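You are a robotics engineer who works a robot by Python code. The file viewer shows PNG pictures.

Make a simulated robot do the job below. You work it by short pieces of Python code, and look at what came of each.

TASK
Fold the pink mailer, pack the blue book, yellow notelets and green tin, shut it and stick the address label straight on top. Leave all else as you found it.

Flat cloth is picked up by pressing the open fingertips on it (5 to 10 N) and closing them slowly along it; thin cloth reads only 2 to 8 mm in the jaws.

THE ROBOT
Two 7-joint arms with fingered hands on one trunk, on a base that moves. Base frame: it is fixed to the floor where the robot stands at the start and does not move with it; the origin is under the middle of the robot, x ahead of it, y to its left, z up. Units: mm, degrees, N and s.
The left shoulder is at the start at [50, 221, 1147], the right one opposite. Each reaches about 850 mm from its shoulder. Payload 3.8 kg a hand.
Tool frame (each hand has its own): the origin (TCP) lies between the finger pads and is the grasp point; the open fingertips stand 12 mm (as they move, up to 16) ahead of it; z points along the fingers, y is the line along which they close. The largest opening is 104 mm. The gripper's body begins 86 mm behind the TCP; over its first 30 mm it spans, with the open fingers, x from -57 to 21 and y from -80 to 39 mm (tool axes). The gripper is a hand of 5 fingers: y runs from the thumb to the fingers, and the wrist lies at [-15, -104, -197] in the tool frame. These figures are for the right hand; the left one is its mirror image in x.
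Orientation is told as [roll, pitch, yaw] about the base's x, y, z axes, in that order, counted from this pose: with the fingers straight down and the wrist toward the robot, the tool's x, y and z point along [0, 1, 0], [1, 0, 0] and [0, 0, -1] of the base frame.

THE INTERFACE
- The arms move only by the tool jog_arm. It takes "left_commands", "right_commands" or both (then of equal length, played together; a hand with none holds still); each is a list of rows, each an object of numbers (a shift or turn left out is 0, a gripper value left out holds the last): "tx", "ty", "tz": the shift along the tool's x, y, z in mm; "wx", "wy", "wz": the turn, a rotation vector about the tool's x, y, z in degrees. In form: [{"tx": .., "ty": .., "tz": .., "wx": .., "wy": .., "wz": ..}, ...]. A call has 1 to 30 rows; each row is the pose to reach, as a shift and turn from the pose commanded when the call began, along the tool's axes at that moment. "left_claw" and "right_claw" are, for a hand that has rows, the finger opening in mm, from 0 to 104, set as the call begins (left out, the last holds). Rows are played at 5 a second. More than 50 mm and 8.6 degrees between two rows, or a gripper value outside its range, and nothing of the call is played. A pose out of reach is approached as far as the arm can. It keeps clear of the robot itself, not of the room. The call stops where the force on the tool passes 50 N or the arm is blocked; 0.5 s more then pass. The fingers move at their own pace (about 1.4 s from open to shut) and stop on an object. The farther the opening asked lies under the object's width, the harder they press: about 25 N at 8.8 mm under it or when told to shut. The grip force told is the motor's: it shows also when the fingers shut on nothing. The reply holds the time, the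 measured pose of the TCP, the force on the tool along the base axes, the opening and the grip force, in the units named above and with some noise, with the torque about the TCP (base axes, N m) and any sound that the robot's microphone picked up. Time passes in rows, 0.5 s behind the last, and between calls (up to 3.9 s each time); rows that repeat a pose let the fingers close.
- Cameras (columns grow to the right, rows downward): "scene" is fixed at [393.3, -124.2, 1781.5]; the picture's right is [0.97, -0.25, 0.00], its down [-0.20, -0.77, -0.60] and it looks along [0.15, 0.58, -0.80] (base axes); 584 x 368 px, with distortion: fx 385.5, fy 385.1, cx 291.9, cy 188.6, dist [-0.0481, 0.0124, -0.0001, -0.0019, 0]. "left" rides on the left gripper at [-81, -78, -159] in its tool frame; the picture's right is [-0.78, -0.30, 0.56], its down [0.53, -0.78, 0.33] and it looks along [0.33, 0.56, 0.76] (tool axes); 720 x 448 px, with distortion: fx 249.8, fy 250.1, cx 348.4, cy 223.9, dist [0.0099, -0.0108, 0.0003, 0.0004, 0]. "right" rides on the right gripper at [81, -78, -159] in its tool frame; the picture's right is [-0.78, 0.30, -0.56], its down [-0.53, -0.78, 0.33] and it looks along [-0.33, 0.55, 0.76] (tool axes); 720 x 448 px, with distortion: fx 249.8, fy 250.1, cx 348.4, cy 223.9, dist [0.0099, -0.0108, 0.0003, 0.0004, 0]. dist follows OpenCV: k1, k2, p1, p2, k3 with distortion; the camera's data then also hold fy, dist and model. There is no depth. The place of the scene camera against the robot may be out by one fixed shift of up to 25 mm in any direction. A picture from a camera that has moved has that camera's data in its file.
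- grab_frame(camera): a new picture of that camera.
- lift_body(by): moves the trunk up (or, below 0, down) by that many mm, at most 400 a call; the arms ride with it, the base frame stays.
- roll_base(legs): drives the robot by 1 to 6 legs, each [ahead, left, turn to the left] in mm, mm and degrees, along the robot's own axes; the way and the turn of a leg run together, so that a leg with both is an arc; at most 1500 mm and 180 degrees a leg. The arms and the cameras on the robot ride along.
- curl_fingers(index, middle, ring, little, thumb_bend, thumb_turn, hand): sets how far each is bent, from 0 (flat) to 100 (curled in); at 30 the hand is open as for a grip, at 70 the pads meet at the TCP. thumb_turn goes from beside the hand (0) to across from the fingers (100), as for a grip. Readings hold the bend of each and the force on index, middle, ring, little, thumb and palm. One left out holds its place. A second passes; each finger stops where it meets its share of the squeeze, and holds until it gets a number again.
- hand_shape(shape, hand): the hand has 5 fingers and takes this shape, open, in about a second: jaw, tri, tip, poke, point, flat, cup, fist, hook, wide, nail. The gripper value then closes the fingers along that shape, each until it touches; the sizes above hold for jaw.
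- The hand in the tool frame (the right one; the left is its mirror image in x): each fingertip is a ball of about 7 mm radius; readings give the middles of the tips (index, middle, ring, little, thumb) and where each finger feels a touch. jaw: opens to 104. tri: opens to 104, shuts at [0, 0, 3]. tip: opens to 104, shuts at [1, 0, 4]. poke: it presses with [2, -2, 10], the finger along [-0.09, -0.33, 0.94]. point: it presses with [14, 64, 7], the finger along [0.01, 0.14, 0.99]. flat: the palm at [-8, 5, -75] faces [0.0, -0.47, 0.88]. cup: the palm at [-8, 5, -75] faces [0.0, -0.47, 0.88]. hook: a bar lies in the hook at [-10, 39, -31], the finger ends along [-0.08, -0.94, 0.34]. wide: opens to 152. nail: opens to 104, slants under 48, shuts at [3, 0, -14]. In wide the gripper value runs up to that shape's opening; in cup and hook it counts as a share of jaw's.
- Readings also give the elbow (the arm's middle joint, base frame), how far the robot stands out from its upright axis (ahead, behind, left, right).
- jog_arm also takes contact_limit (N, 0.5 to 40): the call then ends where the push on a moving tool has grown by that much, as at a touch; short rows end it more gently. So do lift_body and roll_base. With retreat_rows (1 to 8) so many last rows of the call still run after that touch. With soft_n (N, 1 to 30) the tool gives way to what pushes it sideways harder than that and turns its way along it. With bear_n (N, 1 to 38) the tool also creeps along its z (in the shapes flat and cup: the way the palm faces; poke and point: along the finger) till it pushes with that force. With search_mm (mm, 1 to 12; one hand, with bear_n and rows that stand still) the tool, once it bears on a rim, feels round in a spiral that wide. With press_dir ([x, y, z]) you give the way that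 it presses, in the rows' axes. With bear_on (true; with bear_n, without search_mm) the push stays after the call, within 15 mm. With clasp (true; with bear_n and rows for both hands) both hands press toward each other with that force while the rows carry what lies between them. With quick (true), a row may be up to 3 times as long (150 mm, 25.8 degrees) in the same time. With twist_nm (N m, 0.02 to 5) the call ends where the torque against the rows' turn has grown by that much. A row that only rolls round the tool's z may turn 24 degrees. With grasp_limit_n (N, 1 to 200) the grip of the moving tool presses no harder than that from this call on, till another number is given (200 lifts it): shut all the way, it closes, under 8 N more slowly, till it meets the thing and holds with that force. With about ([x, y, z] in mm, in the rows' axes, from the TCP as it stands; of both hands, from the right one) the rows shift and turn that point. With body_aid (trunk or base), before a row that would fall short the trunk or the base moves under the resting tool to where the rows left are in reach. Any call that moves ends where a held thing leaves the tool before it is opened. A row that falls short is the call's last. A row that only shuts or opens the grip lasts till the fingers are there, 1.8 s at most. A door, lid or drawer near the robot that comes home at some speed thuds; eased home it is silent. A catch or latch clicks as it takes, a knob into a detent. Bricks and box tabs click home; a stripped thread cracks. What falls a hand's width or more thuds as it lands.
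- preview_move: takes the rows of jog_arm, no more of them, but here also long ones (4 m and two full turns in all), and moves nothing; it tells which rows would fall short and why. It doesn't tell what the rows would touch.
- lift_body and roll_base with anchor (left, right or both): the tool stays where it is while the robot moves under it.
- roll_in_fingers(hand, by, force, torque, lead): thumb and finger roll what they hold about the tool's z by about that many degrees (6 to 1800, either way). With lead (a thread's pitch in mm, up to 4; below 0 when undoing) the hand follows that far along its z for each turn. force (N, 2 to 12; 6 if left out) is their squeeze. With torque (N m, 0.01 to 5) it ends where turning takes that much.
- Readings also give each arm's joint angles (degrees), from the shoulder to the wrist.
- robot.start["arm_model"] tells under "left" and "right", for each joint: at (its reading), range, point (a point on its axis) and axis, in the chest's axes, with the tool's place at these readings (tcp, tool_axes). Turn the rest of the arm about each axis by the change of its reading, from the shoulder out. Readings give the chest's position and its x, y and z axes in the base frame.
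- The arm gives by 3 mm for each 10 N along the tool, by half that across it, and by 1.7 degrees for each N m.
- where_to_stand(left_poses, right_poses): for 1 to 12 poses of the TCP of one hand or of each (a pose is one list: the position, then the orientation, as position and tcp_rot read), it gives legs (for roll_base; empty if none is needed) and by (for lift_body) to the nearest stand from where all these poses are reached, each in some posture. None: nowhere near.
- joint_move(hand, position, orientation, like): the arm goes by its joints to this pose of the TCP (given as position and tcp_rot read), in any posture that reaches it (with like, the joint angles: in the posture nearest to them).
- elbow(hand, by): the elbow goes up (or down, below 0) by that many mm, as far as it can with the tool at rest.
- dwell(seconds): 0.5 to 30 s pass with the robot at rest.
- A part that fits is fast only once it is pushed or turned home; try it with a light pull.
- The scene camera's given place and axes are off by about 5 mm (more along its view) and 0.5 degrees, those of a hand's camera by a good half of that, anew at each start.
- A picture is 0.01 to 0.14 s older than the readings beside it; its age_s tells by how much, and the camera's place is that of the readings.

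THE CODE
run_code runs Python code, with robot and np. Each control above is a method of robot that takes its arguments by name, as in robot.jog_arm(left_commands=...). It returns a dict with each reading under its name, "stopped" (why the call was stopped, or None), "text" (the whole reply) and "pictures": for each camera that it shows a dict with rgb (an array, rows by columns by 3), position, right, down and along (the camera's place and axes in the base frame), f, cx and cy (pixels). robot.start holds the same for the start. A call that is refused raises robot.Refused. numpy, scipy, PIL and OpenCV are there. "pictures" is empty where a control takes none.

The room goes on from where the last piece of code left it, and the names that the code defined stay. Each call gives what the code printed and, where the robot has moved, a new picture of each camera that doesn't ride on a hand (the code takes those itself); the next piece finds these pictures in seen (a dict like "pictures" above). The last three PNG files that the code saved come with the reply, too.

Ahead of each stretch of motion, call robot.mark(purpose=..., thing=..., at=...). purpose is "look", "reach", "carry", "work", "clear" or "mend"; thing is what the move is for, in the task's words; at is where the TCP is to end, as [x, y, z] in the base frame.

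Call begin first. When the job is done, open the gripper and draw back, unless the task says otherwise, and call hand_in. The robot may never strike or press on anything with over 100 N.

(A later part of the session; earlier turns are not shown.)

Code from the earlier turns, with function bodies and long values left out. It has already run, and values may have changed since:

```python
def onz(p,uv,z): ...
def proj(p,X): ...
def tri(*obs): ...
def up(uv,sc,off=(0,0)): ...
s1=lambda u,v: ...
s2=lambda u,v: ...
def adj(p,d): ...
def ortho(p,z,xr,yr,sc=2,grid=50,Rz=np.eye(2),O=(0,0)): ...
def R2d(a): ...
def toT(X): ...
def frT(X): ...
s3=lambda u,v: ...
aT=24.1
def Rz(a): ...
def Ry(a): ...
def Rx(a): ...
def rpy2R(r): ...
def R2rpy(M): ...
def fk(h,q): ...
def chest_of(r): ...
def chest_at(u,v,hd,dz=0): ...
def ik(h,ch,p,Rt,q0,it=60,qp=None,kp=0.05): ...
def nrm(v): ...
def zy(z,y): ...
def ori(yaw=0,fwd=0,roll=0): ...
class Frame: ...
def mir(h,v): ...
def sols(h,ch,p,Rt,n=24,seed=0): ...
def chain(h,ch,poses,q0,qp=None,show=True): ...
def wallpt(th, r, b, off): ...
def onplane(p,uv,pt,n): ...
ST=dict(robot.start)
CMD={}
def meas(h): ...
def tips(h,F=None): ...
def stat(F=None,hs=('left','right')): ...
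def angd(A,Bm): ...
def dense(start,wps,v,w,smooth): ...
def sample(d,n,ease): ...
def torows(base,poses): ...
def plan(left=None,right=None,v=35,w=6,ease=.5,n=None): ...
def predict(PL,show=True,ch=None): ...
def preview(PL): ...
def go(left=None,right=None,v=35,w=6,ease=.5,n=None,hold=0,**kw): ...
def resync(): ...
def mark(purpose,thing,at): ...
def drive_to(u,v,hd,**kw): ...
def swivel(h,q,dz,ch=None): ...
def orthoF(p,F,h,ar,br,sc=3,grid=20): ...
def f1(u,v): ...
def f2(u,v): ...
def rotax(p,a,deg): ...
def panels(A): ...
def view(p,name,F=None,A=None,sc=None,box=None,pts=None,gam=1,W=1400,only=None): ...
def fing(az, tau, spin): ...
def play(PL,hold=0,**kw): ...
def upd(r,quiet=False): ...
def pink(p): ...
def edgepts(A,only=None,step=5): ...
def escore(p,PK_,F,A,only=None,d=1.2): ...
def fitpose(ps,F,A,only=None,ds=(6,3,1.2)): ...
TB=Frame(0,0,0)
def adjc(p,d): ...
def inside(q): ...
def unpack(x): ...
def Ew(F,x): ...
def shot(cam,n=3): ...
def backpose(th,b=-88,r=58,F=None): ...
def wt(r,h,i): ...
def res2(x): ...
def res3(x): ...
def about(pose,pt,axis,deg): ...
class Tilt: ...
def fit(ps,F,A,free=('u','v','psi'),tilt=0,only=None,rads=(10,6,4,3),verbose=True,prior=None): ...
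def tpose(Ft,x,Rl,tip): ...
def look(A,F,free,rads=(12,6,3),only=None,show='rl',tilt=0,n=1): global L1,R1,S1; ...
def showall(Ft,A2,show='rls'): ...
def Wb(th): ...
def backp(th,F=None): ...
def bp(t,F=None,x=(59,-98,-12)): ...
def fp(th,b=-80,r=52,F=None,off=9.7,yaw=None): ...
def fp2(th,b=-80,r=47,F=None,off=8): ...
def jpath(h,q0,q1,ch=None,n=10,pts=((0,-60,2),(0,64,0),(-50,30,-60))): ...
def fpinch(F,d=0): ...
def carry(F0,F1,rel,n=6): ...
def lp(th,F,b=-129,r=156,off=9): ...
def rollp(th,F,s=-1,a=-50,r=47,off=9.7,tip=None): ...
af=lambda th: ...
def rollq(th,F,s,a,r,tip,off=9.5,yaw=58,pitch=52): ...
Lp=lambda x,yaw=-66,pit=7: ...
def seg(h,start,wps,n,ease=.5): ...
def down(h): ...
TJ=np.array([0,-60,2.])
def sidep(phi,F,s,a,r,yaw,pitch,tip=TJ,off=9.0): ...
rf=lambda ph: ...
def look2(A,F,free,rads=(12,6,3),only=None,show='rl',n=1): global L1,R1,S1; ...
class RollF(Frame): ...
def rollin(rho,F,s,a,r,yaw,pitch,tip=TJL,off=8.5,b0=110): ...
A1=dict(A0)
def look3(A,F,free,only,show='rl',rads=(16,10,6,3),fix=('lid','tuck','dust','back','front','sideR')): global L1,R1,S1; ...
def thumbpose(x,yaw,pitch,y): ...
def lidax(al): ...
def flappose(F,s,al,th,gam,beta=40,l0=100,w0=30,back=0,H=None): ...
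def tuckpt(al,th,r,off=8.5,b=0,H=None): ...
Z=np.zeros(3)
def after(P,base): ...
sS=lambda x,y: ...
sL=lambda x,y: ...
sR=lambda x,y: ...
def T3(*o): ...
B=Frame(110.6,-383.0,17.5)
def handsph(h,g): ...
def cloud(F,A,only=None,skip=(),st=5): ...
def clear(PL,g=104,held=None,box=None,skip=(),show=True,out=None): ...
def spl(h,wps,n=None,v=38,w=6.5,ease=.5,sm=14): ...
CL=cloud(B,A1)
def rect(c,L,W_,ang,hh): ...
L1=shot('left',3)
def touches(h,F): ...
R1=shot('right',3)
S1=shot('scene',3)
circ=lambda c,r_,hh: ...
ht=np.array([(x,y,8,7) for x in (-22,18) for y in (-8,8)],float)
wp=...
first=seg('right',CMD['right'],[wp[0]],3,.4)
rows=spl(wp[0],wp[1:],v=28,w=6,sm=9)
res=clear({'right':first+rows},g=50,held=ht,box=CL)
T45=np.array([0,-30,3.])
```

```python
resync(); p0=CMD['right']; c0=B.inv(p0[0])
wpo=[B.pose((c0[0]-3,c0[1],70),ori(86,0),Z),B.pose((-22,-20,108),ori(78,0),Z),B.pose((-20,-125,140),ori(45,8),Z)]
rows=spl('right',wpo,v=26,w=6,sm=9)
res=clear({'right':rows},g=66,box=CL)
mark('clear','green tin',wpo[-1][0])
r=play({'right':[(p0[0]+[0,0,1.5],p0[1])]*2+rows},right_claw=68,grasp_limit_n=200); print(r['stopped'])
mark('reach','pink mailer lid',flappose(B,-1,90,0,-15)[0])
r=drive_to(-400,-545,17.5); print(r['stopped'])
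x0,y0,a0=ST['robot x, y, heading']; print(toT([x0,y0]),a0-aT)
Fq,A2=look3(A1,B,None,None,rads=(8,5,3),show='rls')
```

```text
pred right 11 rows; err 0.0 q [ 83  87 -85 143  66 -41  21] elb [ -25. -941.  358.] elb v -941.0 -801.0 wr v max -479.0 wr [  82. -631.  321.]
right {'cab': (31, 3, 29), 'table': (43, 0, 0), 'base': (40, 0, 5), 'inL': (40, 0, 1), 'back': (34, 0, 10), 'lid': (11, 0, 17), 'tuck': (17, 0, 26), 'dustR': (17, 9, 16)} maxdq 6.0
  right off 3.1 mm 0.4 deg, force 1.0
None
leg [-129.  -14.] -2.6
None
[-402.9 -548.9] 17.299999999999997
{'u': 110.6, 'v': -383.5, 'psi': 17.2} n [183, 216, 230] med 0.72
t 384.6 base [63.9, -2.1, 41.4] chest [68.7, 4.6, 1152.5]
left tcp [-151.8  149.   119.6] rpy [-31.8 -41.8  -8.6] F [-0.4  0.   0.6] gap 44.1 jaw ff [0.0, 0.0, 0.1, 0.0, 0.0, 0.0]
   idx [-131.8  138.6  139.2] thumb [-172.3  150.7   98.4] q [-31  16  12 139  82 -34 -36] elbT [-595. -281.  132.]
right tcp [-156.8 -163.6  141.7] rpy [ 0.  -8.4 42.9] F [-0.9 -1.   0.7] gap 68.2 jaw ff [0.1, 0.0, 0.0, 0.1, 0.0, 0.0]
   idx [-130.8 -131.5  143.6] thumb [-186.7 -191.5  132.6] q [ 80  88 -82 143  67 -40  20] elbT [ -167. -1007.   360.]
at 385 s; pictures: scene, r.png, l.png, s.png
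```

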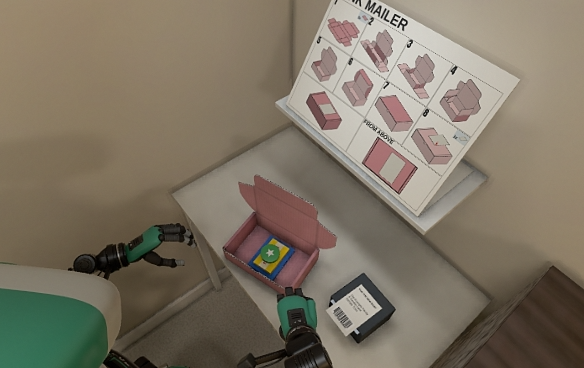

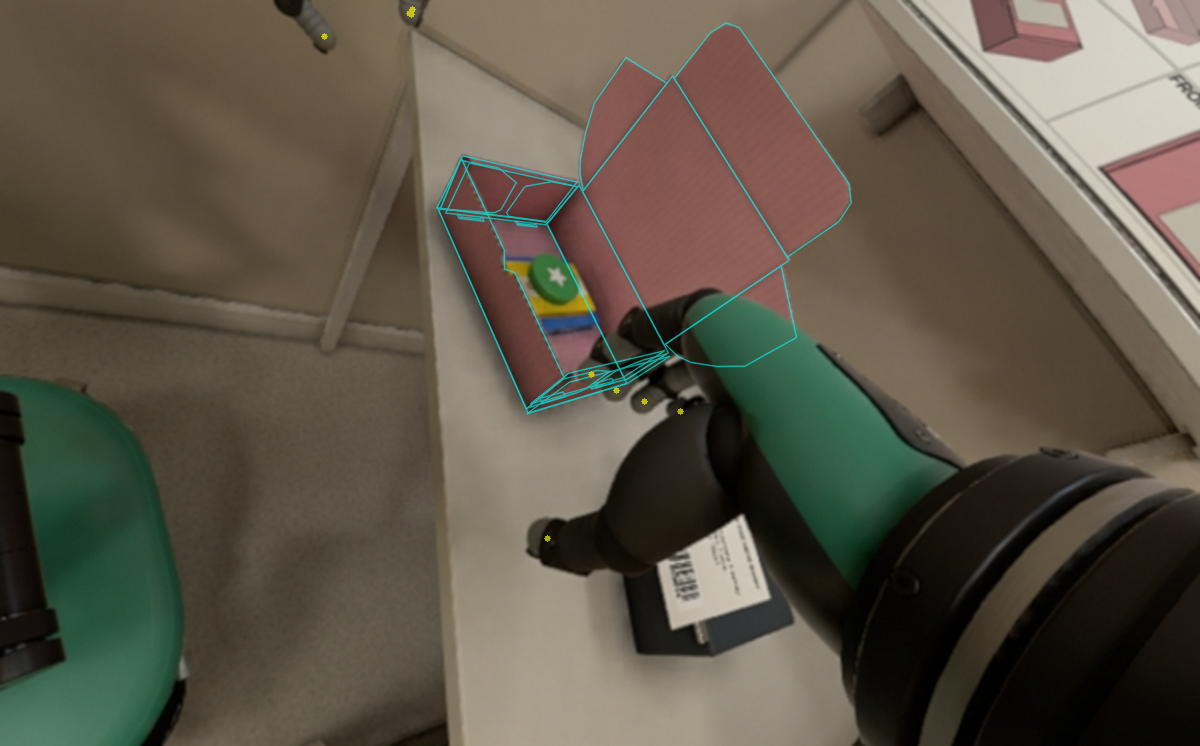

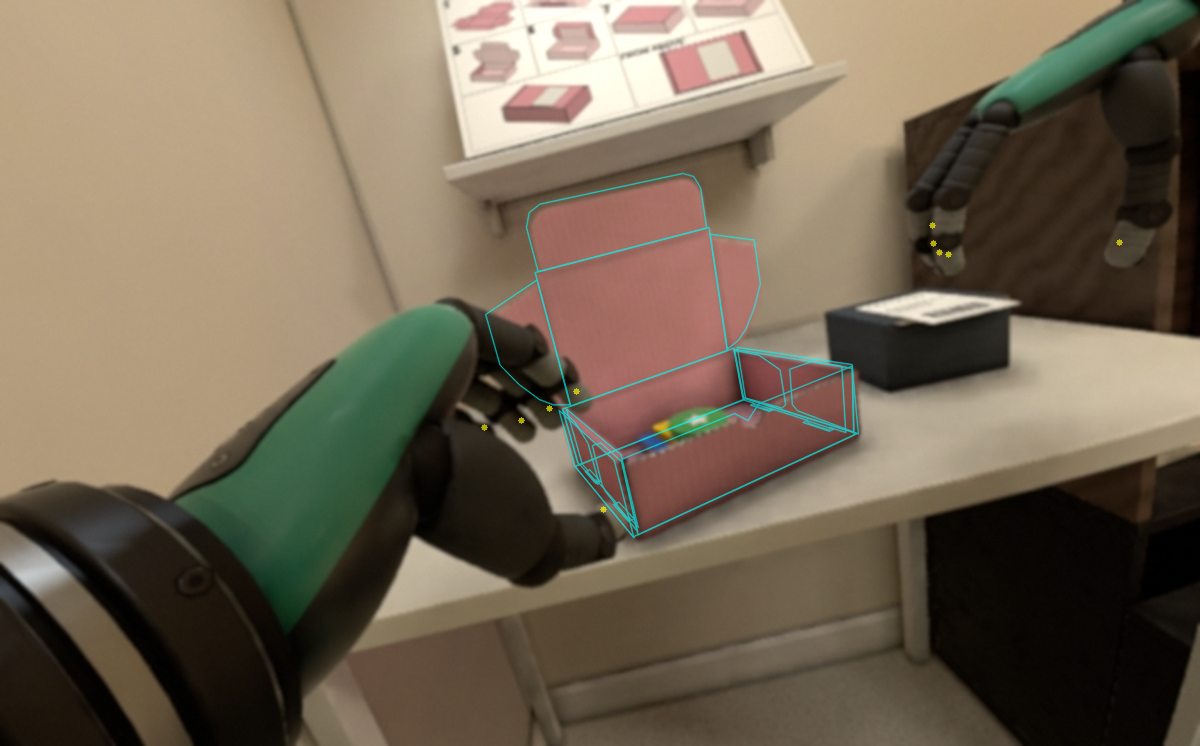

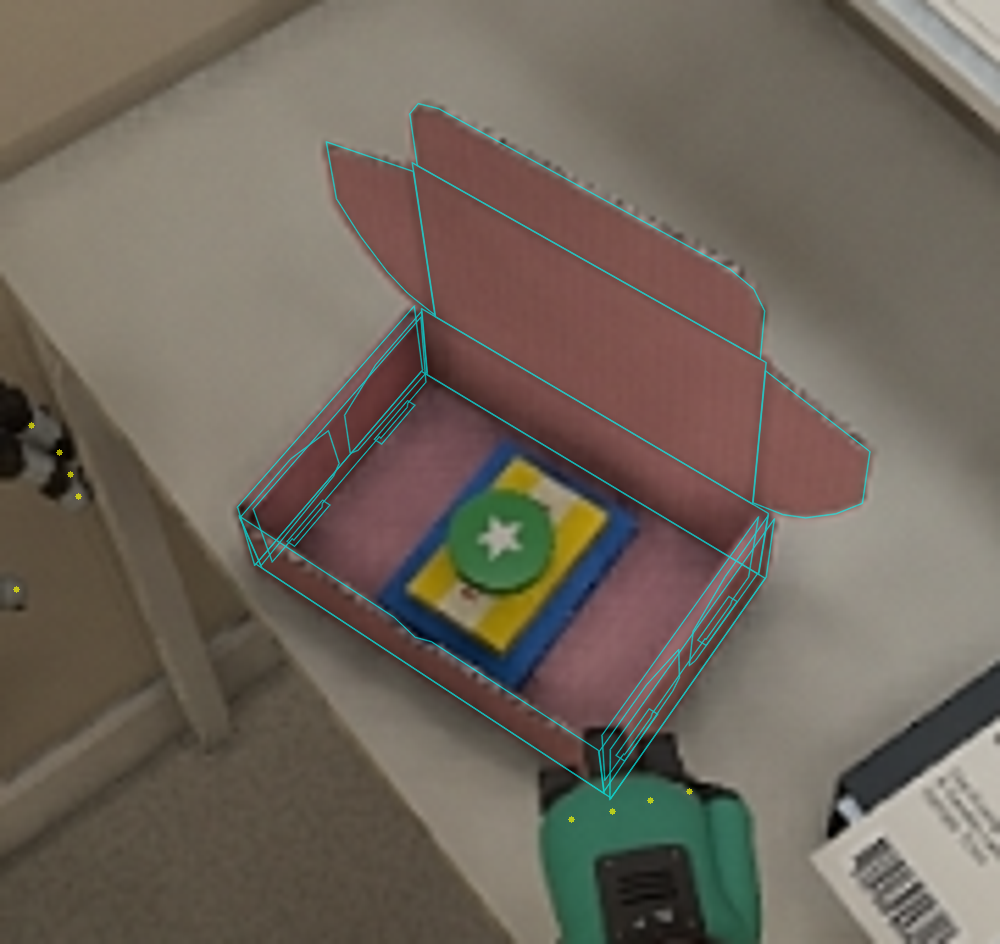

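```python
Fq,A2,Ft=fit([R1,L1,S1],Fq,A1,('u','v','psi','front','back','lid'),rads=(5,3,3),only=('lid','tuck','dust','back','front','side'))
B=Fq; A1.update({k:A2[k] for k in ('front','back','lid')})
P_=panels(A1); print(P_['lid'].round(1),P_['front'].round(1))
ch=chest_of(ST)
tgt=flappose(B,-1,89,0,-15,back=85); tgt=(tgt[0]+B.R@[-25,0,0],tgt[1])
q1,e,ps=ik('right',ch,tgt[0],tgt[1],np.array([35,30,-15,118,42,-68,40.]),40); print(q1.round(),e,TB.inv(ps[3]).round())
q0=np.array(ST['right_joint angles'])
path=[]
for t in np.linspace(0,1,11):
    t_,Rm,_,_=fk('right',q0+(q1-q0)*t); p=ch[1]@t_+ch[0]; path.append((p,ch[1]@Rm)); print(round(t,1),B.inv(p).round(),TB.inv(p).round())
```

```text
{'u': 110.4, 'v': -383.5, 'psi': 17.1, 'front': 85.4, 'back': 88.6, 'lid': 2.6} n [222, 249, 271] med 0.72
[[ 71.5 -97.   65. ]
 [ 71.5  97.   65. ]
 [ 68.6  97.  201.4]
 [ 68.6 -97.  201.4]] [[ -70.  -106.     1.5]
 [ -70.   106.     1.5]
 [ -75.1  106.    65.3]
 [ -75.1   11.    65.3]
 [ -74.3    0.    55.3]
 [ -75.1  -11.    65.3]
 [ -75.1 -106.    65.3]]
[ 27.  34.  -4. 119.  47. -67.  45.] (np.float64(1.0500273404541226e-05), np.float64(0.0)) [-142. -867.  148.]
0.0 [-156. -163.  142.] [   9. -585.  142.]
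0.1 [-137. -147.  153.] [  23. -564.  153.]
0.2 [-117. -130.  167.] [  37. -542.  167.]
0.3 [ -98. -113.  183.] [  50. -520.  183.]
0.4 [-80. -99. 201.] [  63. -501.  201.]
0.5 [-61. -91. 219.] [  79. -488.  219.]
0.6 [-43. -90. 235.] [  96. -482.  235.]
0.7 [-24. -99. 246.] [ 117. -485.  246.]
0.8 [  -5. -117.  250.] [ 140. -497.  250.]
0.9 [  11. -144.  245.] [ 163. -518.  245.]
1.0 [  22. -180.  227.] [ 185. -549.  227.]
at 385 s; pictures: none, as the robot has not moved
```

```python
CL=cloud(B,A1); HL=np.array([71.5,0,65.])
Es=[];Ws=[];Qs=[]
for t in np.linspace(0,1,11):
    q=q0+(q1-q0)*t; _,_,pp=ik('right',ch,*path[int(round(t*10))],q,2); Es.append(TB.inv(pp[3])); Ws.append(TB.inv(pp[5])); Qs.append(q)
res=clear({'right':path},g=68,box=CL,out={'right':(np.array(Qs),np.array(Es),np.array(Ws))})
print(np.round(Es),np.round(Ws))
if min(v[0] for v in res['right'].values())>15:
    mark('reach','pink mailer right dust flap',flappose(B,-1,89,0,-15)[0])
    r=upd(robot.joint_move(hand='right',position=[float(z) for z in tgt[0]],orientation=[float(z) for z in R2rpy(tgt[1])],like=[float(z) for z in q1])); resync()
    print(r['stopped']); stat(B)
```

```text
right {'tuck': (32, 8, 0)} maxdq 8.0
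[[ -168. -1010.   360.]
 [ -145.  -998.   349.]
 [ -127.  -984.   335.]
 [ -112.  -970.   316.]
 [ -102.  -955.   295.]
 [  -96.  -940.   272.]
 [  -95.  -925.   247.]
 [  -99.  -910.   221.]
 [ -109.  -895.   196.]
 [ -123.  -881.   171.]
 [ -142.  -867.   148.]] [[ -43. -707.  322.]
 [ -33. -689.  330.]
 [ -24. -671.  339.]
 [ -16. -656.  348.]
 [  -7. -646.  357.]
 [   3. -640.  365.]
 [  15. -640.  371.]
 [  28. -647.  373.]
 [  43. -660.  369.]
 [  58. -680.  359.]
 [  72. -706.  340.]]
None
t 386.7 base [64.2, -1.7, 41.4] chest [69.5, 5.8, 1153.5]
left tcp [-150.8  148.7  120. ] rpy [-31.8 -41.8  -8.4] F [0.4 0.9 0.3] gap 44.1 jaw ff [0.0, 0.0, 0.0, 0.0, 0.0, 0.0]
   idx [-130.8  138.4  139.6] thumb [-171.3  150.4   98.8] q [-31  16  12 139  82 -34 -36] elbT [-594. -280.  133.]
right tcp [  22.5 -180.   227.8] rpy [ 41.1 -12.4  -9.9] F [-0.4 -0.2  0.3] gap 68.2 jaw ff [0.0, 0.0, 0.0, 0.1, 0.0, 0.1]
   idx [  62.7 -179.8  237.2] thumb [ -16.9 -171.1  216.6] q [ 40  64 -29 119  55 -44  66] elbT [-122. -961.  263.]
at 387 s; pictures: scene
```

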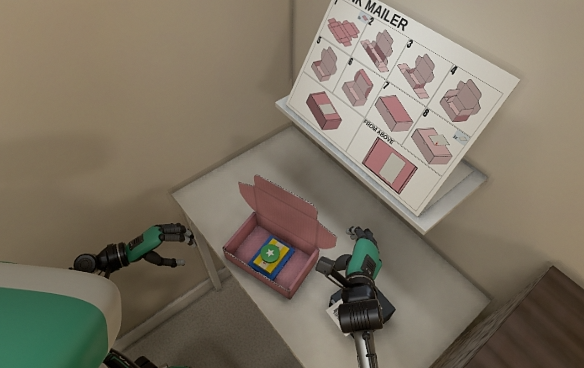

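```python
AL0=88.8
def foldpath(s,n1=16,n2=10,thmax=100,al1=78,al2=48,g0=-15,g1=35,g2=40,F=None,**kw):
    F=F or B; out=[];st=[]
    for t in np.linspace(0,1,n1+1)[1:]:
        e=.5*t+.5*(3*t*t-2*t**3); st.append((AL0+(al1-AL0)*e,thmax*e,g0+(g1-g0)*e))
    for t in np.linspace(0,1,n2+1)[1:]:
        e=.5*t+.5*(3*t*t-2*t**3); st.append((al1+(al2-al1)*e,thmax,g1+(g2-g1)*e))
    return [flappose(F,s,*x,**kw) for x in st],st
appR=spl('right',[flappose(B,-1,AL0,0,-15,back=50),flappose(B,-1,AL0,0,-15)],v=25,w=6,sm=6)
appL=spl('left',[flappose(B,1,AL0,0,-15,back=95),flappose(B,1,AL0,0,-15,back=50),flappose(B,1,AL0,0,-15)],v=28,w=6,sm=9)
print(len(appR),len(appL))
fR,st=foldpath(-1); fL,_=foldpath(1)
def Aof(al,thL=0,thR=None,tk=0):
    A=dict(A1); A['lid']=180-A['back']-al; A['dustL']=thL; A['dustR']=thL if thR is None else thR; A['tuck']=tk; return A
clear({'right':appR[:-3]},g=50,box=CL); clear({'left':appL[:-3]},g=50,box=CL)
boxes=[cloud(B,Aof(a_,t_),skip=('dust',),st=7) for a_,t_,_ in st]
for h,ap,f_ in (('right',appR,fR),('left',appL,fL)):
    o=predict({h:ap+f_}); Q,E,W=o[h]; k=len(ap)
    clear({h:f_},g=4,box=boxes,out={h:(Q[k:],E[k:],W[k:])})
    print(np.round(Q[k+15]),np.round(Q[-1]),E[k+15].round(),E[-1].round())
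    print(preview({h:[ap[len(ap)//2],ap[-1]]+f_}))
```

```text
5 14
pred right 2 rows; err 0.0 q [ 43  57 -33 114  51 -45  64] elb [-107. -933.  241.] elb v -949.0 -933.0 wr v max -682.0 wr [  91. -682.  320.]
right {'dustR': (29, 1, 5)} maxdq 4.0
pred left 11 rows; err 0.0 q [ 29  18  -1 111  39 -70  33] elb [-328. -195.  122.] elb v -272.0 -183.0 wr v max -132.0 wr [ -66. -148.  317.]
left {'dustL': (28, 10, 5)} maxdq 10.0
pred right 31 rows; err 0.0 q [ 10  31 -43 120 -50 -57 172] elb [-220. -861.  110.] elb v -949.0 -780.0 wr v max -520.0 wr [ -86. -561.  131.]
right {'lid': (11, 24, 0), 'inR': (2, 25, 15), 'sideR': (13, 25, 16)} maxdq 6.0
[ 31.  19. -36. 120.  -9. -92. 138.] [ 10.  31. -43. 120. -50. -57. 172.] [-141. -780.  120.] [-220. -861.  110.]
preview: ['every row is in reach']
True
pred left 40 rows; err 0.0 q [-12  -9 -15 120 -43 -23 127] elb [-475. -393.   90.] elb v -393.0 -183.0 wr v max -132.0 wr [-152. -348.  131.]
left {'lid': (11, 24, 0), 'inL': (2, 25, 15), 'sideL': (13, 25, 16)} maxdq 7.0
[ 14. -17. -15. 120. -31. -79. 104.] [-12.  -9. -15. 120. -43. -23. 127.] [-342. -391.   96.] [-475. -393.   90.]
preview: ['every row is in reach']
True
at 387 s; pictures: scene
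```

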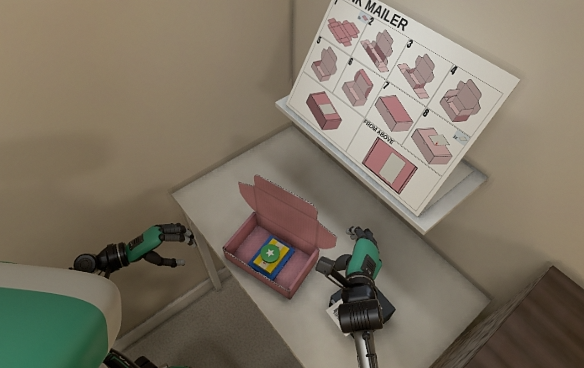

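```python
KW=dict(l0=103,w0=29)
gR=flappose(B,-1,AL0,0,-15,**KW); gL=flappose(B,1,AL0,0,-15,**KW)
appL=spl('left',[flappose(B,1,AL0,0,-15,back=95,**KW),flappose(B,1,AL0,0,-15,back=50,**KW),gL],n=16,v=28,w=6,sm=9,ease=.6)
appR=[CMD['right']]*6+spl('right',[flappose(B,-1,AL0,0,-15,back=50,**KW),gR],n=10,v=25,w=6,sm=6,ease=.8)
mark('reach','pink mailer dust flaps',gL[0])
r=play({'left':appL,'right':appR},left_claw=40,right_claw=40); print(r['stopped'])
Fq,A2=look3(A1,B,None,None,rads=(6,4,3),show='rls')
for h,g_ in (('left',gL),('right',gR)): print(h,(B.inv(meas(h)[0])-B.inv(g_[0])).round(1),angd(meas(h)[1],g_[1]))
```

```text
left off 2.2 mm 0.3 deg, force 0.5
None
{'u': 109.2, 'v': -386.8, 'psi': 17.3} n [144, 142, 197] med 1.06
t 391.0 base [64.3, -1.7, 41.4] chest [70.8, 7.3, 1152.6]
left tcp [ 70.  127.5 167.7] rpy [-41.  -12.8   9.5] F [-0.5 -0.2  0. ] gap 41.6 jaw ff [0.0, 0.0, 0.0, 0.0, 0.1, 0.0]
   idx [ 96.5 123.7 174.2] thumb [ 43.7 121.4 159.8] q [ 28  14  -5 108  34 -64  32] elbT [-321. -219.  110.]
right tcp [  70.5 -124.1  167.5] rpy [ 41.3 -12.6 -10.1] F [-0.6 -0.5  1.2] gap 39.4 jaw ff [0.0, 0.1, 0.0, 0.1, 0.0, 0.0]
   idx [  98.1 -121.1  174.9] thumb [  44.8 -117.2  160.1] q [ 43  48 -37 108  42 -44  65] elbT [ -93. -897.  209.]
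left [-1.9 -1.  -0.3] 0.27784969580205937
right [-0.4 -0.7 -0.5] 0.13873512178541725
at 391 s; pictures: scene, r.png, l.png, s.png
```

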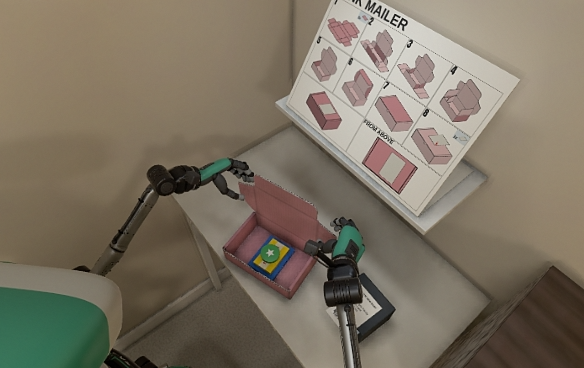

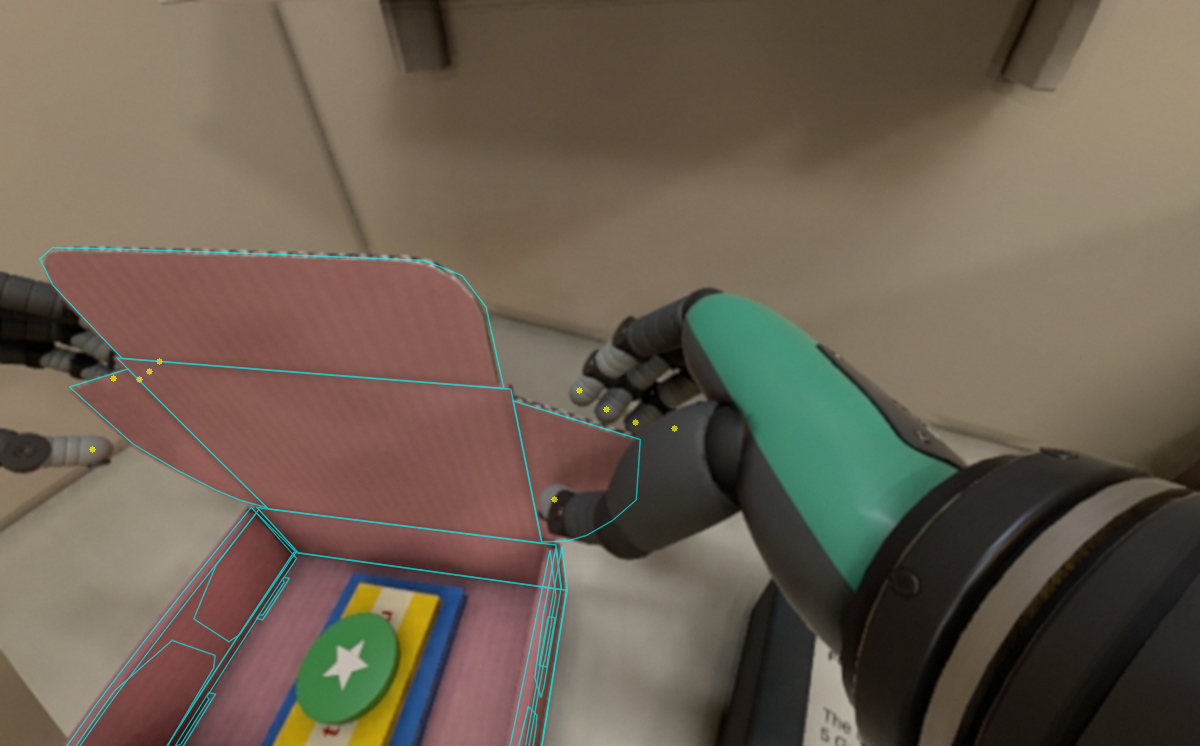

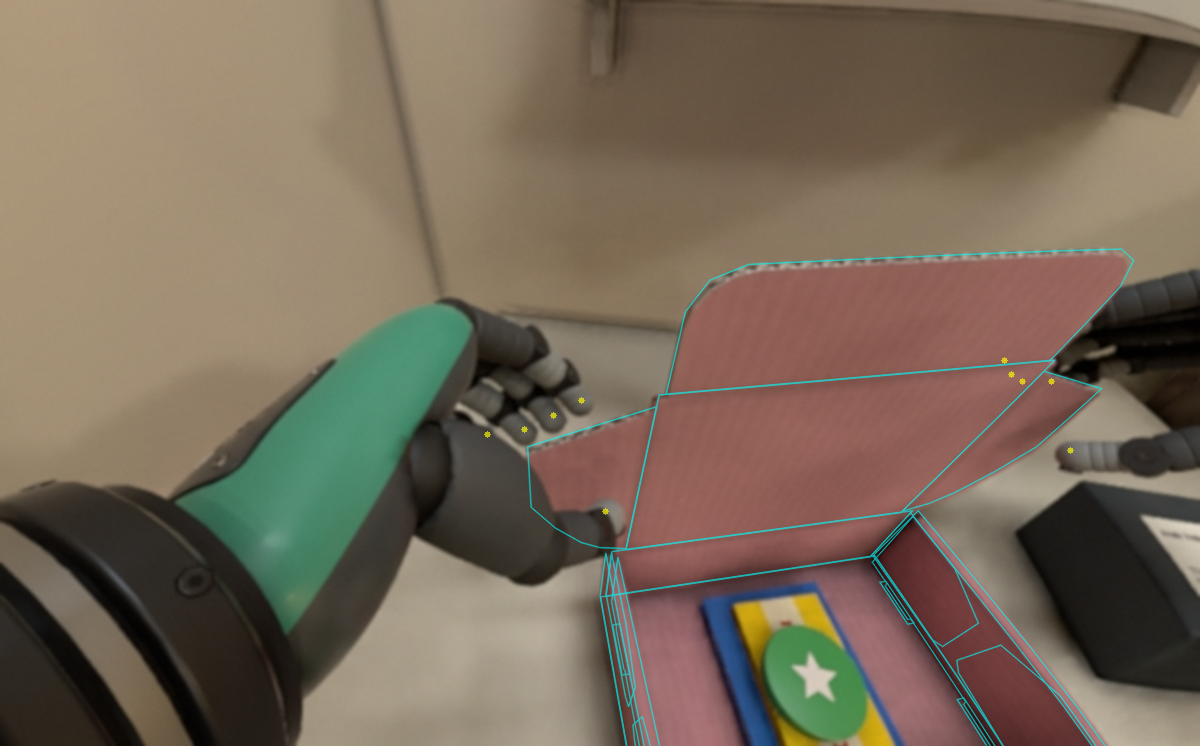

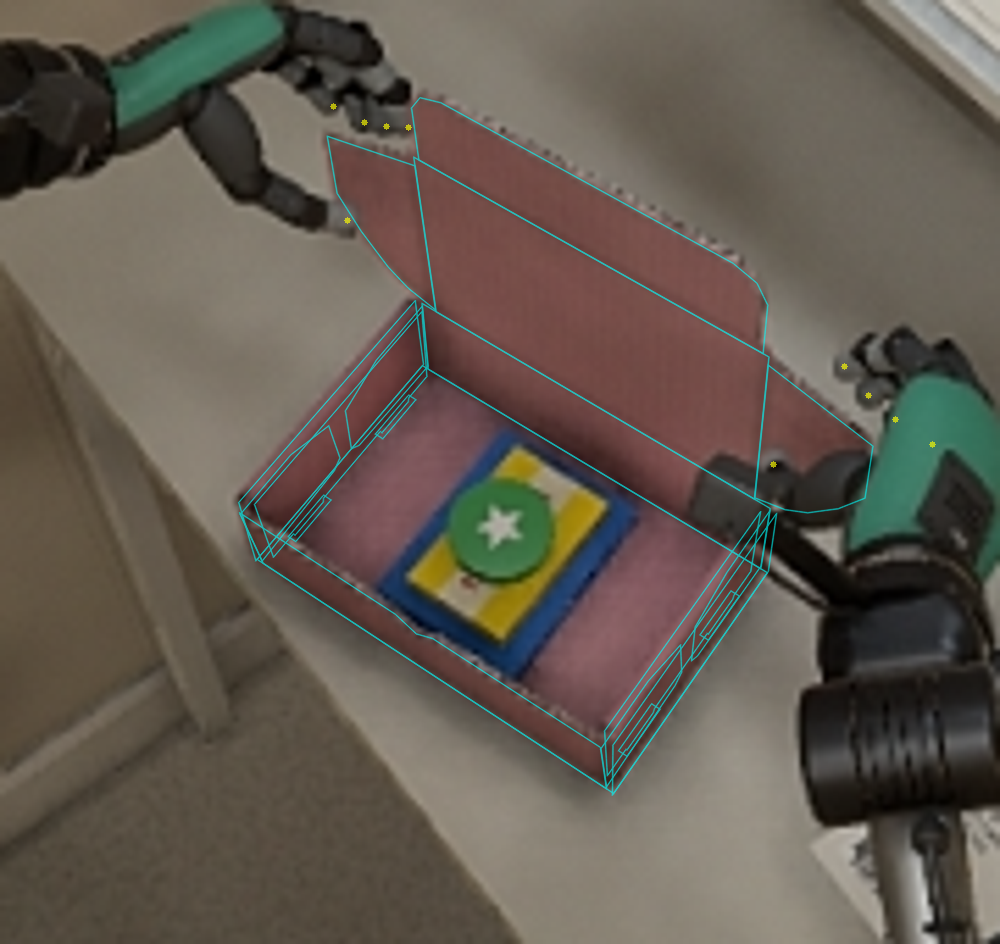

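```python
Fh,_,_=fit([R1,L1],Fq,A1,('u','v','psi'),rads=(5,3,3),only=('lid','tuck','dust','back','front','side'))
B=Fh
KW=dict(l0=100.5,w0=27.5,back=3.5)
gR=flappose(B,-1,AL0,0,-15,**KW); gL=flappose(B,1,AL0,0,-15,**KW)
for h,g_ in (('left',gL),('right',gR)): print(h,(B.inv(meas(h)[0])-B.inv(g_[0])).round(1))
mark('work','pink mailer dust flaps',gL[0])
r=play({'left':[gL]*6,'right':[gR]*6},left_claw=0,right_claw=0,grasp_limit_n=15); print(r['stopped'])
stat(B); touches('left',B); touches('right',B)
```

```text
{'u': 109.1, 'v': -387.1, 'psi': 17.4} n [169, 162] med 1.32
left [ 1.9  1.1 -0.3]
right [ 2.3  2.8 -0.5]
None
t 392.7 base [64.2, -1.7, 41.4] chest [70.8, 7.3, 1152.6]
left tcp [ 69.  127.5 168.2] rpy [-41.1 -12.8   9.8] F [0.8 0.3 0.8] gap 1.6 jaw ff [0.9, 0.0, 0.6, 0.0, 0.9, 0.0]
   idx [ 74.7 120.7 169.2] thumb [ 59.6 123.8 163.9] q [ 28  14  -5 109  33 -65  33] elbT [-325. -218.  108.]
right tcp [  68.1 -126.7  167.3] rpy [ 41.3 -12.5  -9.5] F [0.2 0.6 0.2] gap 0.4 jaw ff [3.1, 1.5, 0.9, 0.1, 5.8, 0.0]
   idx [  75.5 -120.6  170.2] thumb [  61.4 -124.1  163.7] q [ 43  49 -37 109  43 -44  64] elbT [ -94. -902.  214.]
tcp [ 69.  127.5 168.2]
[ 68.5 120.6 169.6] [-0.4 -5.9 -1.9] 0.9
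[ 69.1 148.9 152.1] [-0.5 -4.5 -2.6] 0.6
[ 66.8 124.1 163.3] [0.7 6.8 2.3] 0.9
tcp [  68.1 -126.7  167.3]
[  71.5 -120.7  169.8] [-0.3 -3.9 -0.8] 3.1
[  70.9 -133.5  158. ] [-0.1 -5.6 -1.1] 1.5
[  70.4 -150.   150.9] [ 0.  -5.3 -2.2] 0.9
[  67.5 -124.2  163.5] [-0.3  5.8  1.7] 5.8
at 393 s; pictures: scene
```

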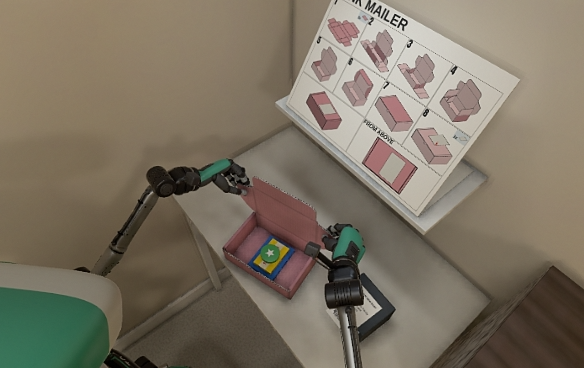

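```python
KW=dict(l0=100.5,w0=27,back=3.5)
fR,st=foldpath(-1,n1=18,al1=79,al2=51,**KW); fL,_=foldpath(1,n1=18,al1=79,al2=51,**KW)
mark('work','pink mailer dust flaps',fL[17][0])
r=play({'left':[CMD['left']]*1+fL[:9],'right':[CMD['right']]*1+fR[:9]}); print(r['stopped'],st[8])
A=Aof(*st[8][:2])
Fq,A2=look3(A,B,('lid','dustL','dustR'),('lid','dust','tuck'),rads=(10,6,3),show='rl',fix=('back','front','side'))
touches('left',B); touches('right',B)
```

```text
left off 1.6 mm 0.5 deg, force 5.3
  right off 2.8 mm 0.5 deg, force 4.1
None (np.float64(83.9), np.float64(50.0), np.float64(10.0))
{'u': 104.2, 'v': -397.6, 'psi': 19.0} n [37, 50, 95] med 0.85
{'lid': 6.7, 'dustL': 35.0, 'dustR': 51.0} n [26, 54, 104] med 1.28
t 395.3 base [64.2, -1.7, 41.4] chest [70.5, 7.2, 1153.0]
left tcp [ 50.  124.8 166.1] rpy [-44.5   3.   42. ] F [0.7 5.2 0.8] gap 0.1 jaw ff [12.1, 2.6, 3.2, 0.1, 14.1, 0.1]
   idx [ 56.9 120.2 167.8] thumb [ 42.1 116.1 163.2] q [ 27  14 -18 120   1 -83  83] elbT [-327. -230.  105.]
right tcp [  44.4 -111.6  165.7] rpy [ 44.8   2.8 -45. ] F [-0.7 -4.   0.5] gap 0.4 jaw ff [8.7, 4.8, 2.7, 0.0, 13.8, 0.0]
   idx [  54.2 -112.4  166.4] thumb [  41.1 -106.   163.2] q [ 38  36 -34 120  14 -79 105] elbT [-104. -851.  168.]
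tcp [ 38.7 117.6 166.1]
[ 42.5 110.7 167.1] [ 0.9 -4.1  0.3] 12.1
[ 34.4 120.8 156.6] [ 0.1 -5.8  1.6] 2.6
[ 24.7 133.2 146.8] [ 1.2 -4.3 -0.9] 3.2
[ 36.1 113.  163.7] [-0.8  6.6 -0.3] 14.1
tcp [  39.8 -118.8  165.7]
[  45.7 -115.4  166.6] [ 0.2 -5.6  0.2] 8.7
[  37.4 -123.7  154.6] [ 1.4 -5.1  1.3] 4.8
[  26.7 -133.6  145.9] [-0.8 -5.5 -0.9] 2.7
[  39.3 -116.6  163.2] [ 0.   4.5 -0.3] 13.8
at 395 s; pictures: scene, r.png, l.png
```

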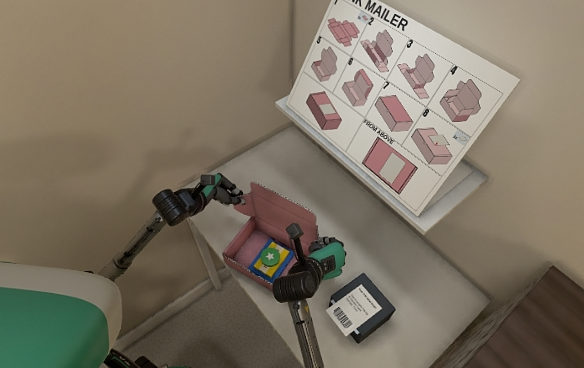

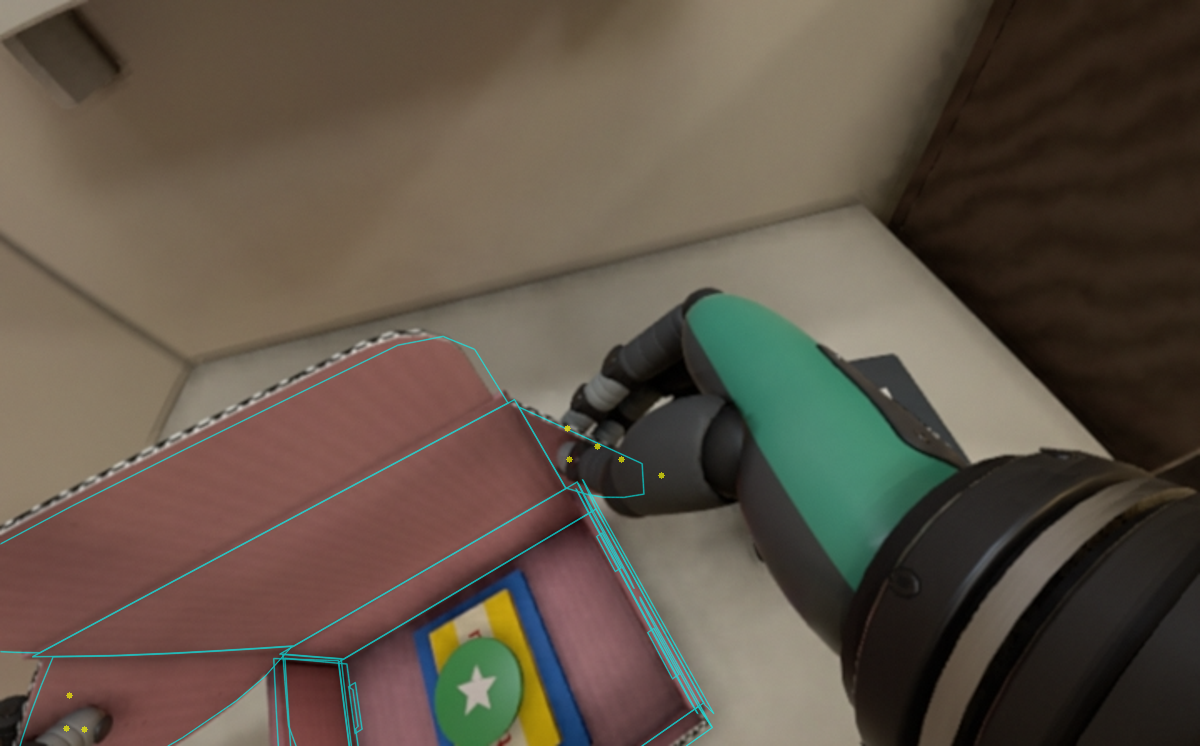

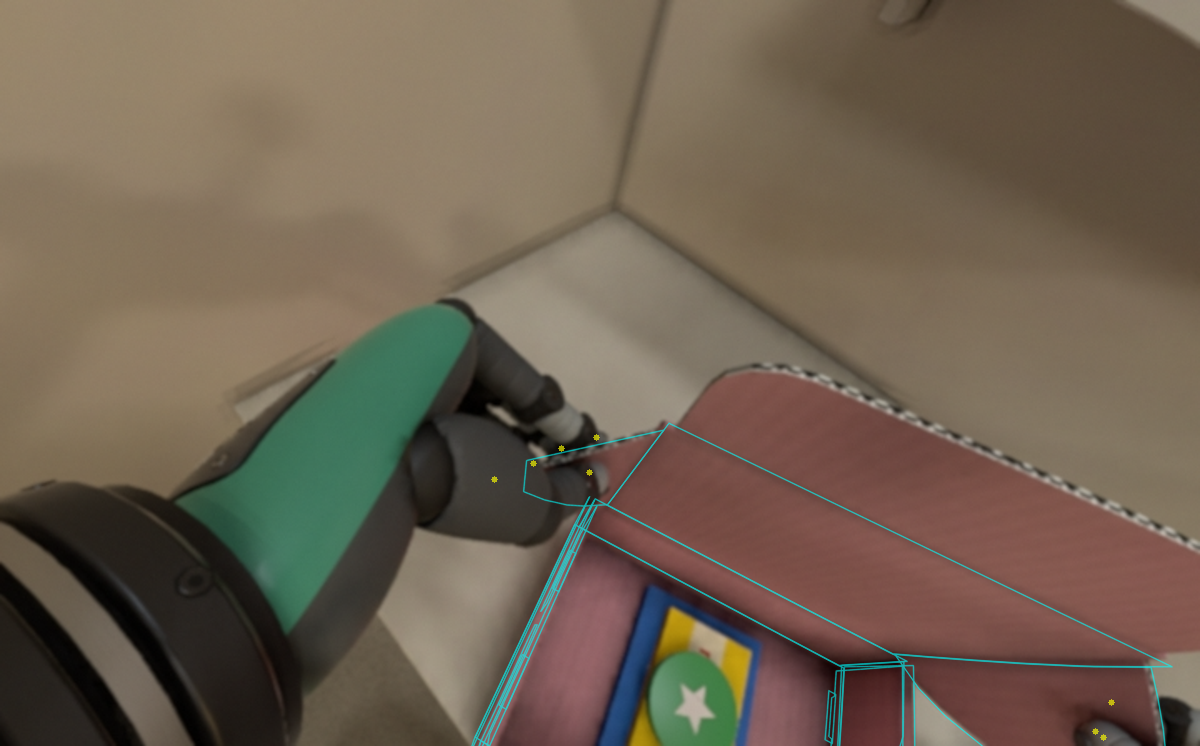

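```python
r=play({'left':fL[9:18],'right':fR[9:18]}); print(r['stopped'],st[17])
A=Aof(79,92)
Fq,A2=look3(A,Frame(104,-393,18),('lid','dustL','dustR'),('lid','dust','tuck'),rads=(14,8,5,3),show='rls',fix=('back','front','side'))
touches('left',B); touches('right',B)
```

```text
left off 3.6 mm 1.6 deg, force 7.7
  right off 5.6 mm 1.5 deg, force 8.6
None (np.float64(79.0), np.float64(100.0), np.float64(35.0))
{'u': 109.8, 'v': -390.8, 'psi': 19.9} n [17, 20, 76] med 0.43
{'lid': 12.5, 'dustL': 91.1, 'dustR': 219.9} n [45, 16, 133] med 1.00
t 397.6 base [64.3, -1.7, 41.4] chest [70.5, 7.2, 1153.0]
left tcp [ 27.   99.9 160.5] rpy [-56.7  21.8  69.7] F [-0.1  7.7  0.1] gap 0.1 jaw ff [12.9, 11.1, 6.7, 0.0, 22.8, 0.0]
   idx [ 34.1 100.4 162.7] thumb [ 24.3  89.  162.6] q [ 28  13 -31 120 -14 -93 130] elbT [-322. -237.  104.]
right tcp [ 20.1 -96.  163.3] rpy [ 57.   21.7 -74.5] F [-0.6 -8.4  1.7] gap 0.9 jaw ff [10.8, 16.1, 4.9, 0.0, 22.1, 0.1]
   idx [  27.9 -101.7  163.1] thumb [ 21.  -85.6 164.6] q [ 33  21 -36 121  -7 -94 138] elbT [-131. -783.  124.]
tcp [ 22.2  97.2 160.5]
[ 28.9  94.2 161.8] [ 1.4 -3.2  2. ] 12.9
[ 22.6  95.3 142.9] [ 3.9 -2.1  7. ] 11.1
[ 10.   96.2 132. ] [ 2.1 -1.8  5.8] 6.7
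[ 10.7  91.9 170. ] [ -0.7  -0.4 -13.1] 22.8
tcp [ 23.9 -98.7 163.3]
[  32.7 -100.2  163.2] [ 0.  -3.2  2.3] 10.8
[ 23.9 -98.1 142. ] [-3.9 -1.8  6.2] 16.1
[ 10.9 -96.9 134.6] [-2.5 -2.7  5.9] 4.9
[ 12.3 -94.6 173.3] [  0.2  -1.1 -16.1] 22.1
at 398 s; pictures: scene, r.png, l.png, s.png
```

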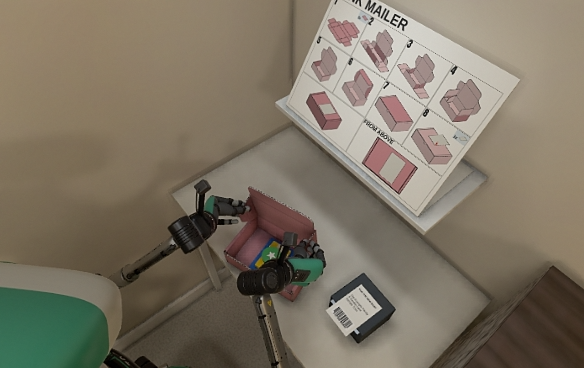

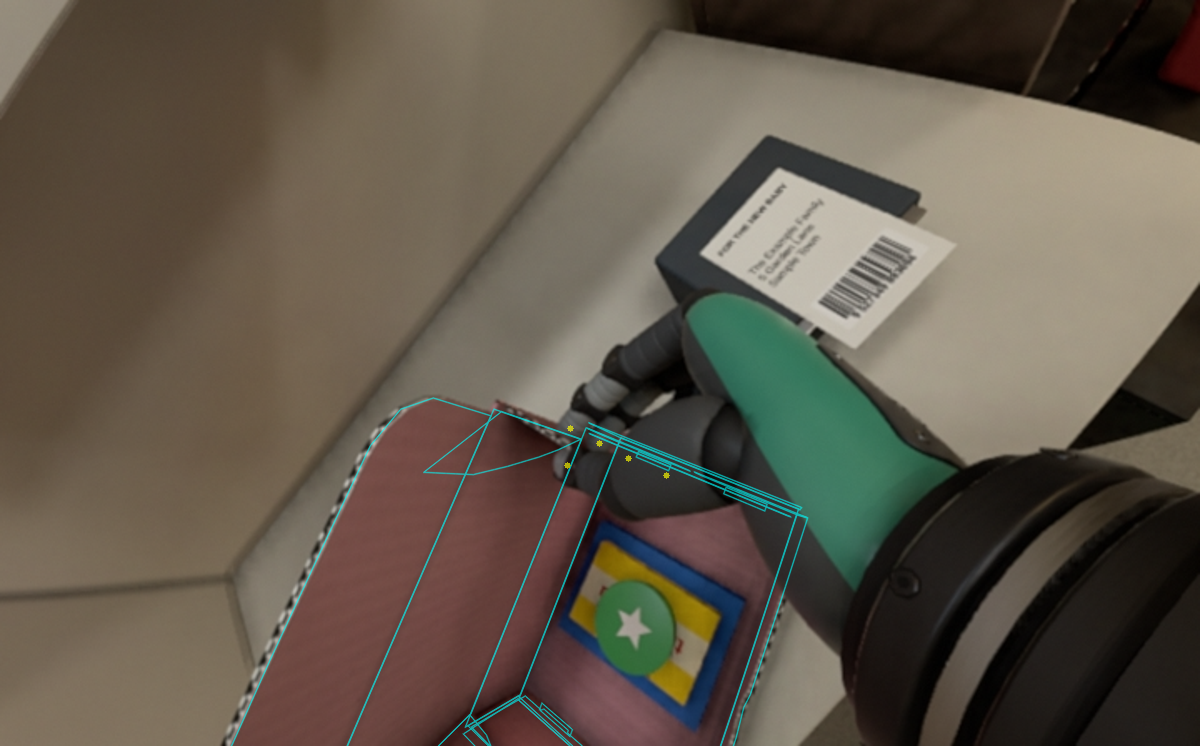

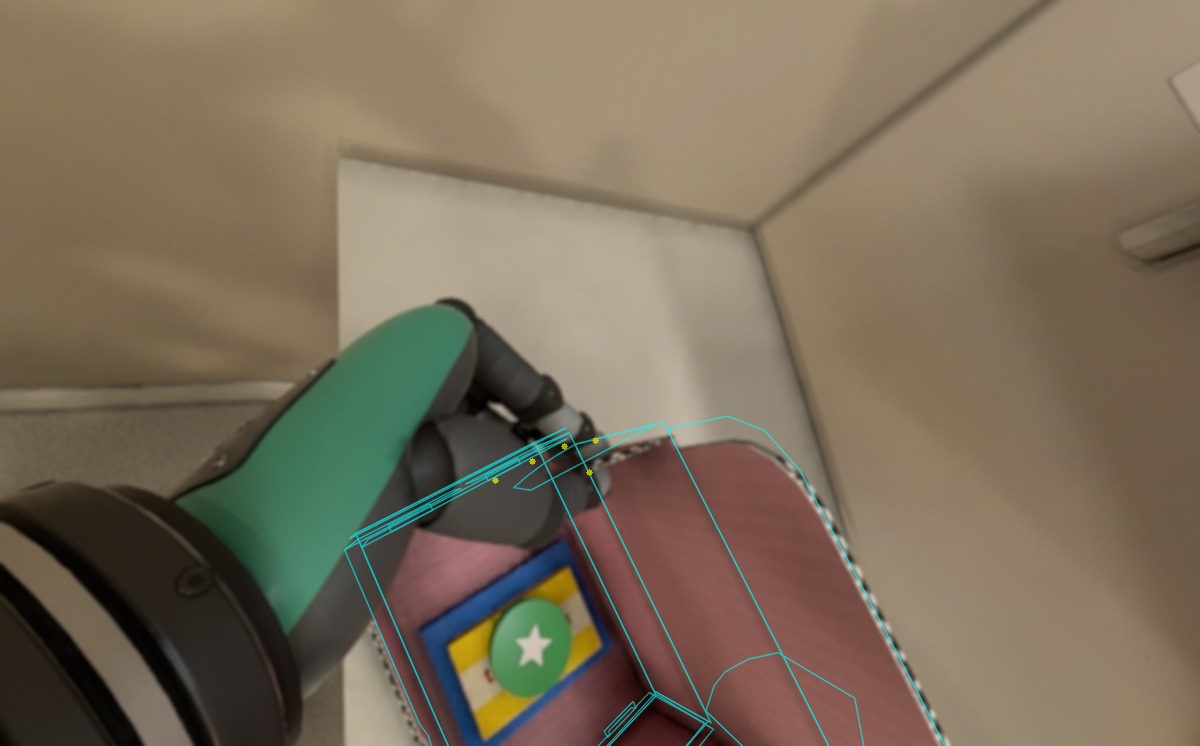

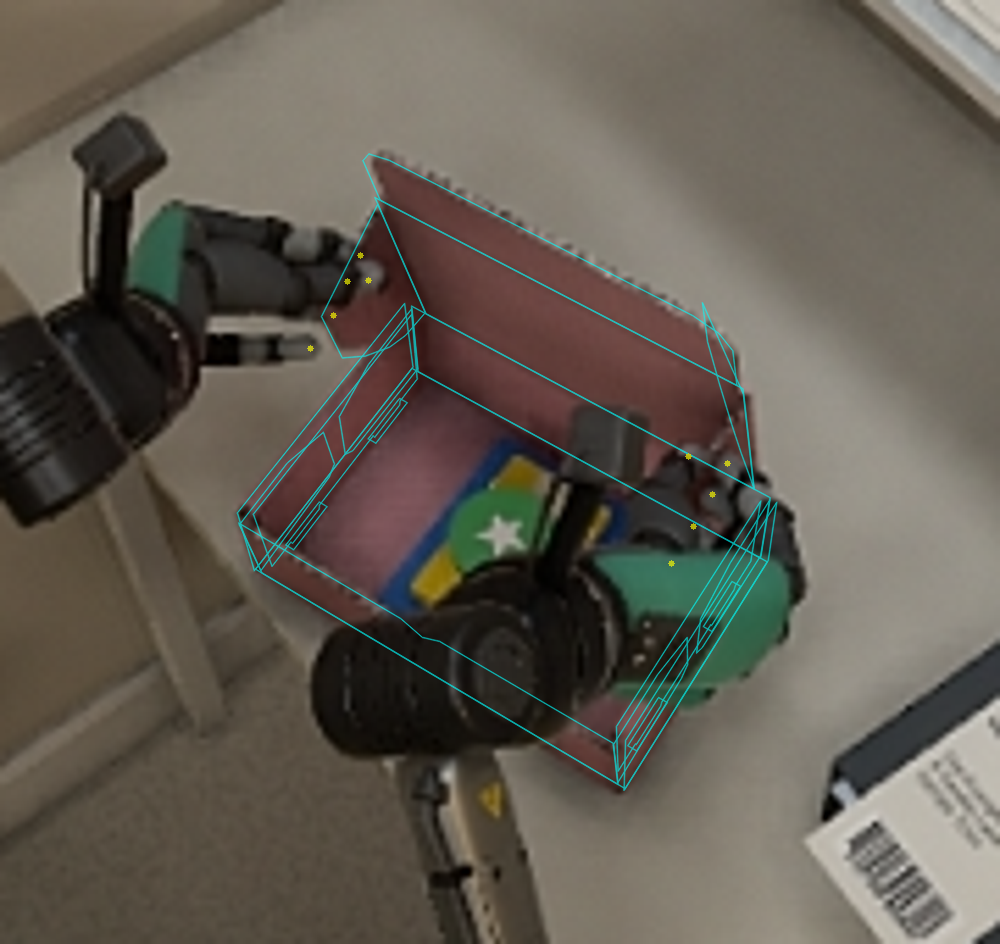

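```python
A=Aof(79,92)
for cams in ([R1,L1],[S1],[R1,L1,S1]):
    F_,A_,Ft=fit(cams,Fq,A,('u','v','psi','lid'),rads=(6,4,3),only=('lid','tuck','back','front','side','base'))
F2=F_
for h,s in (('left',1),('right',-1)):
    p,Rm=meas(h); l,n=lidax(180-A_['back']-A_['lid'])
    for t_,f_ in zip(r[h+'_touch'],ST[h+'_finger forces']):
        if t_ is not None:
            x=F2.inv(p+Rm@np.array(t_))-HL; print(h,'l %.1f w %.1f b %.1f'%(x@l,-x@n,s*x[1]),f_)
view(R1,'r.png',Ft,A_,box=(180,180,520,448),W=1200,gam=.8); view(L1,'l.png',Ft,A_,box=(180,200,600,448),W=1200,gam=.8);
```

```text
{'u': 109.0, 'v': -391.2, 'psi': 20.6, 'lid': 12.3} n [70, 35] med 1.19
{'u': 108.5, 'v': -392.8, 'psi': 18.8, 'lid': 11.9} n [181] med 0.31
{'u': 109.3, 'v': -391.8, 'psi': 20.3, 'lid': 12.3} n [72, 37, 190] med 0.76
left l 102.0 w 17.4 b 97.0 12.9
left l 84.6 w 27.1 b 98.5 11.1
left l 76.2 w 41.5 b 100.0 6.7
left l 113.4 w 33.8 b 95.7 22.8
right l 104.4 w 23.0 b 97.3 10.8
right l 85.3 w 35.5 b 94.7 16.1
right l 80.5 w 49.7 b 92.9 4.9
right l 118.2 w 40.8 b 90.6 22.1
at 398 s; pictures: r.png, l.png
```

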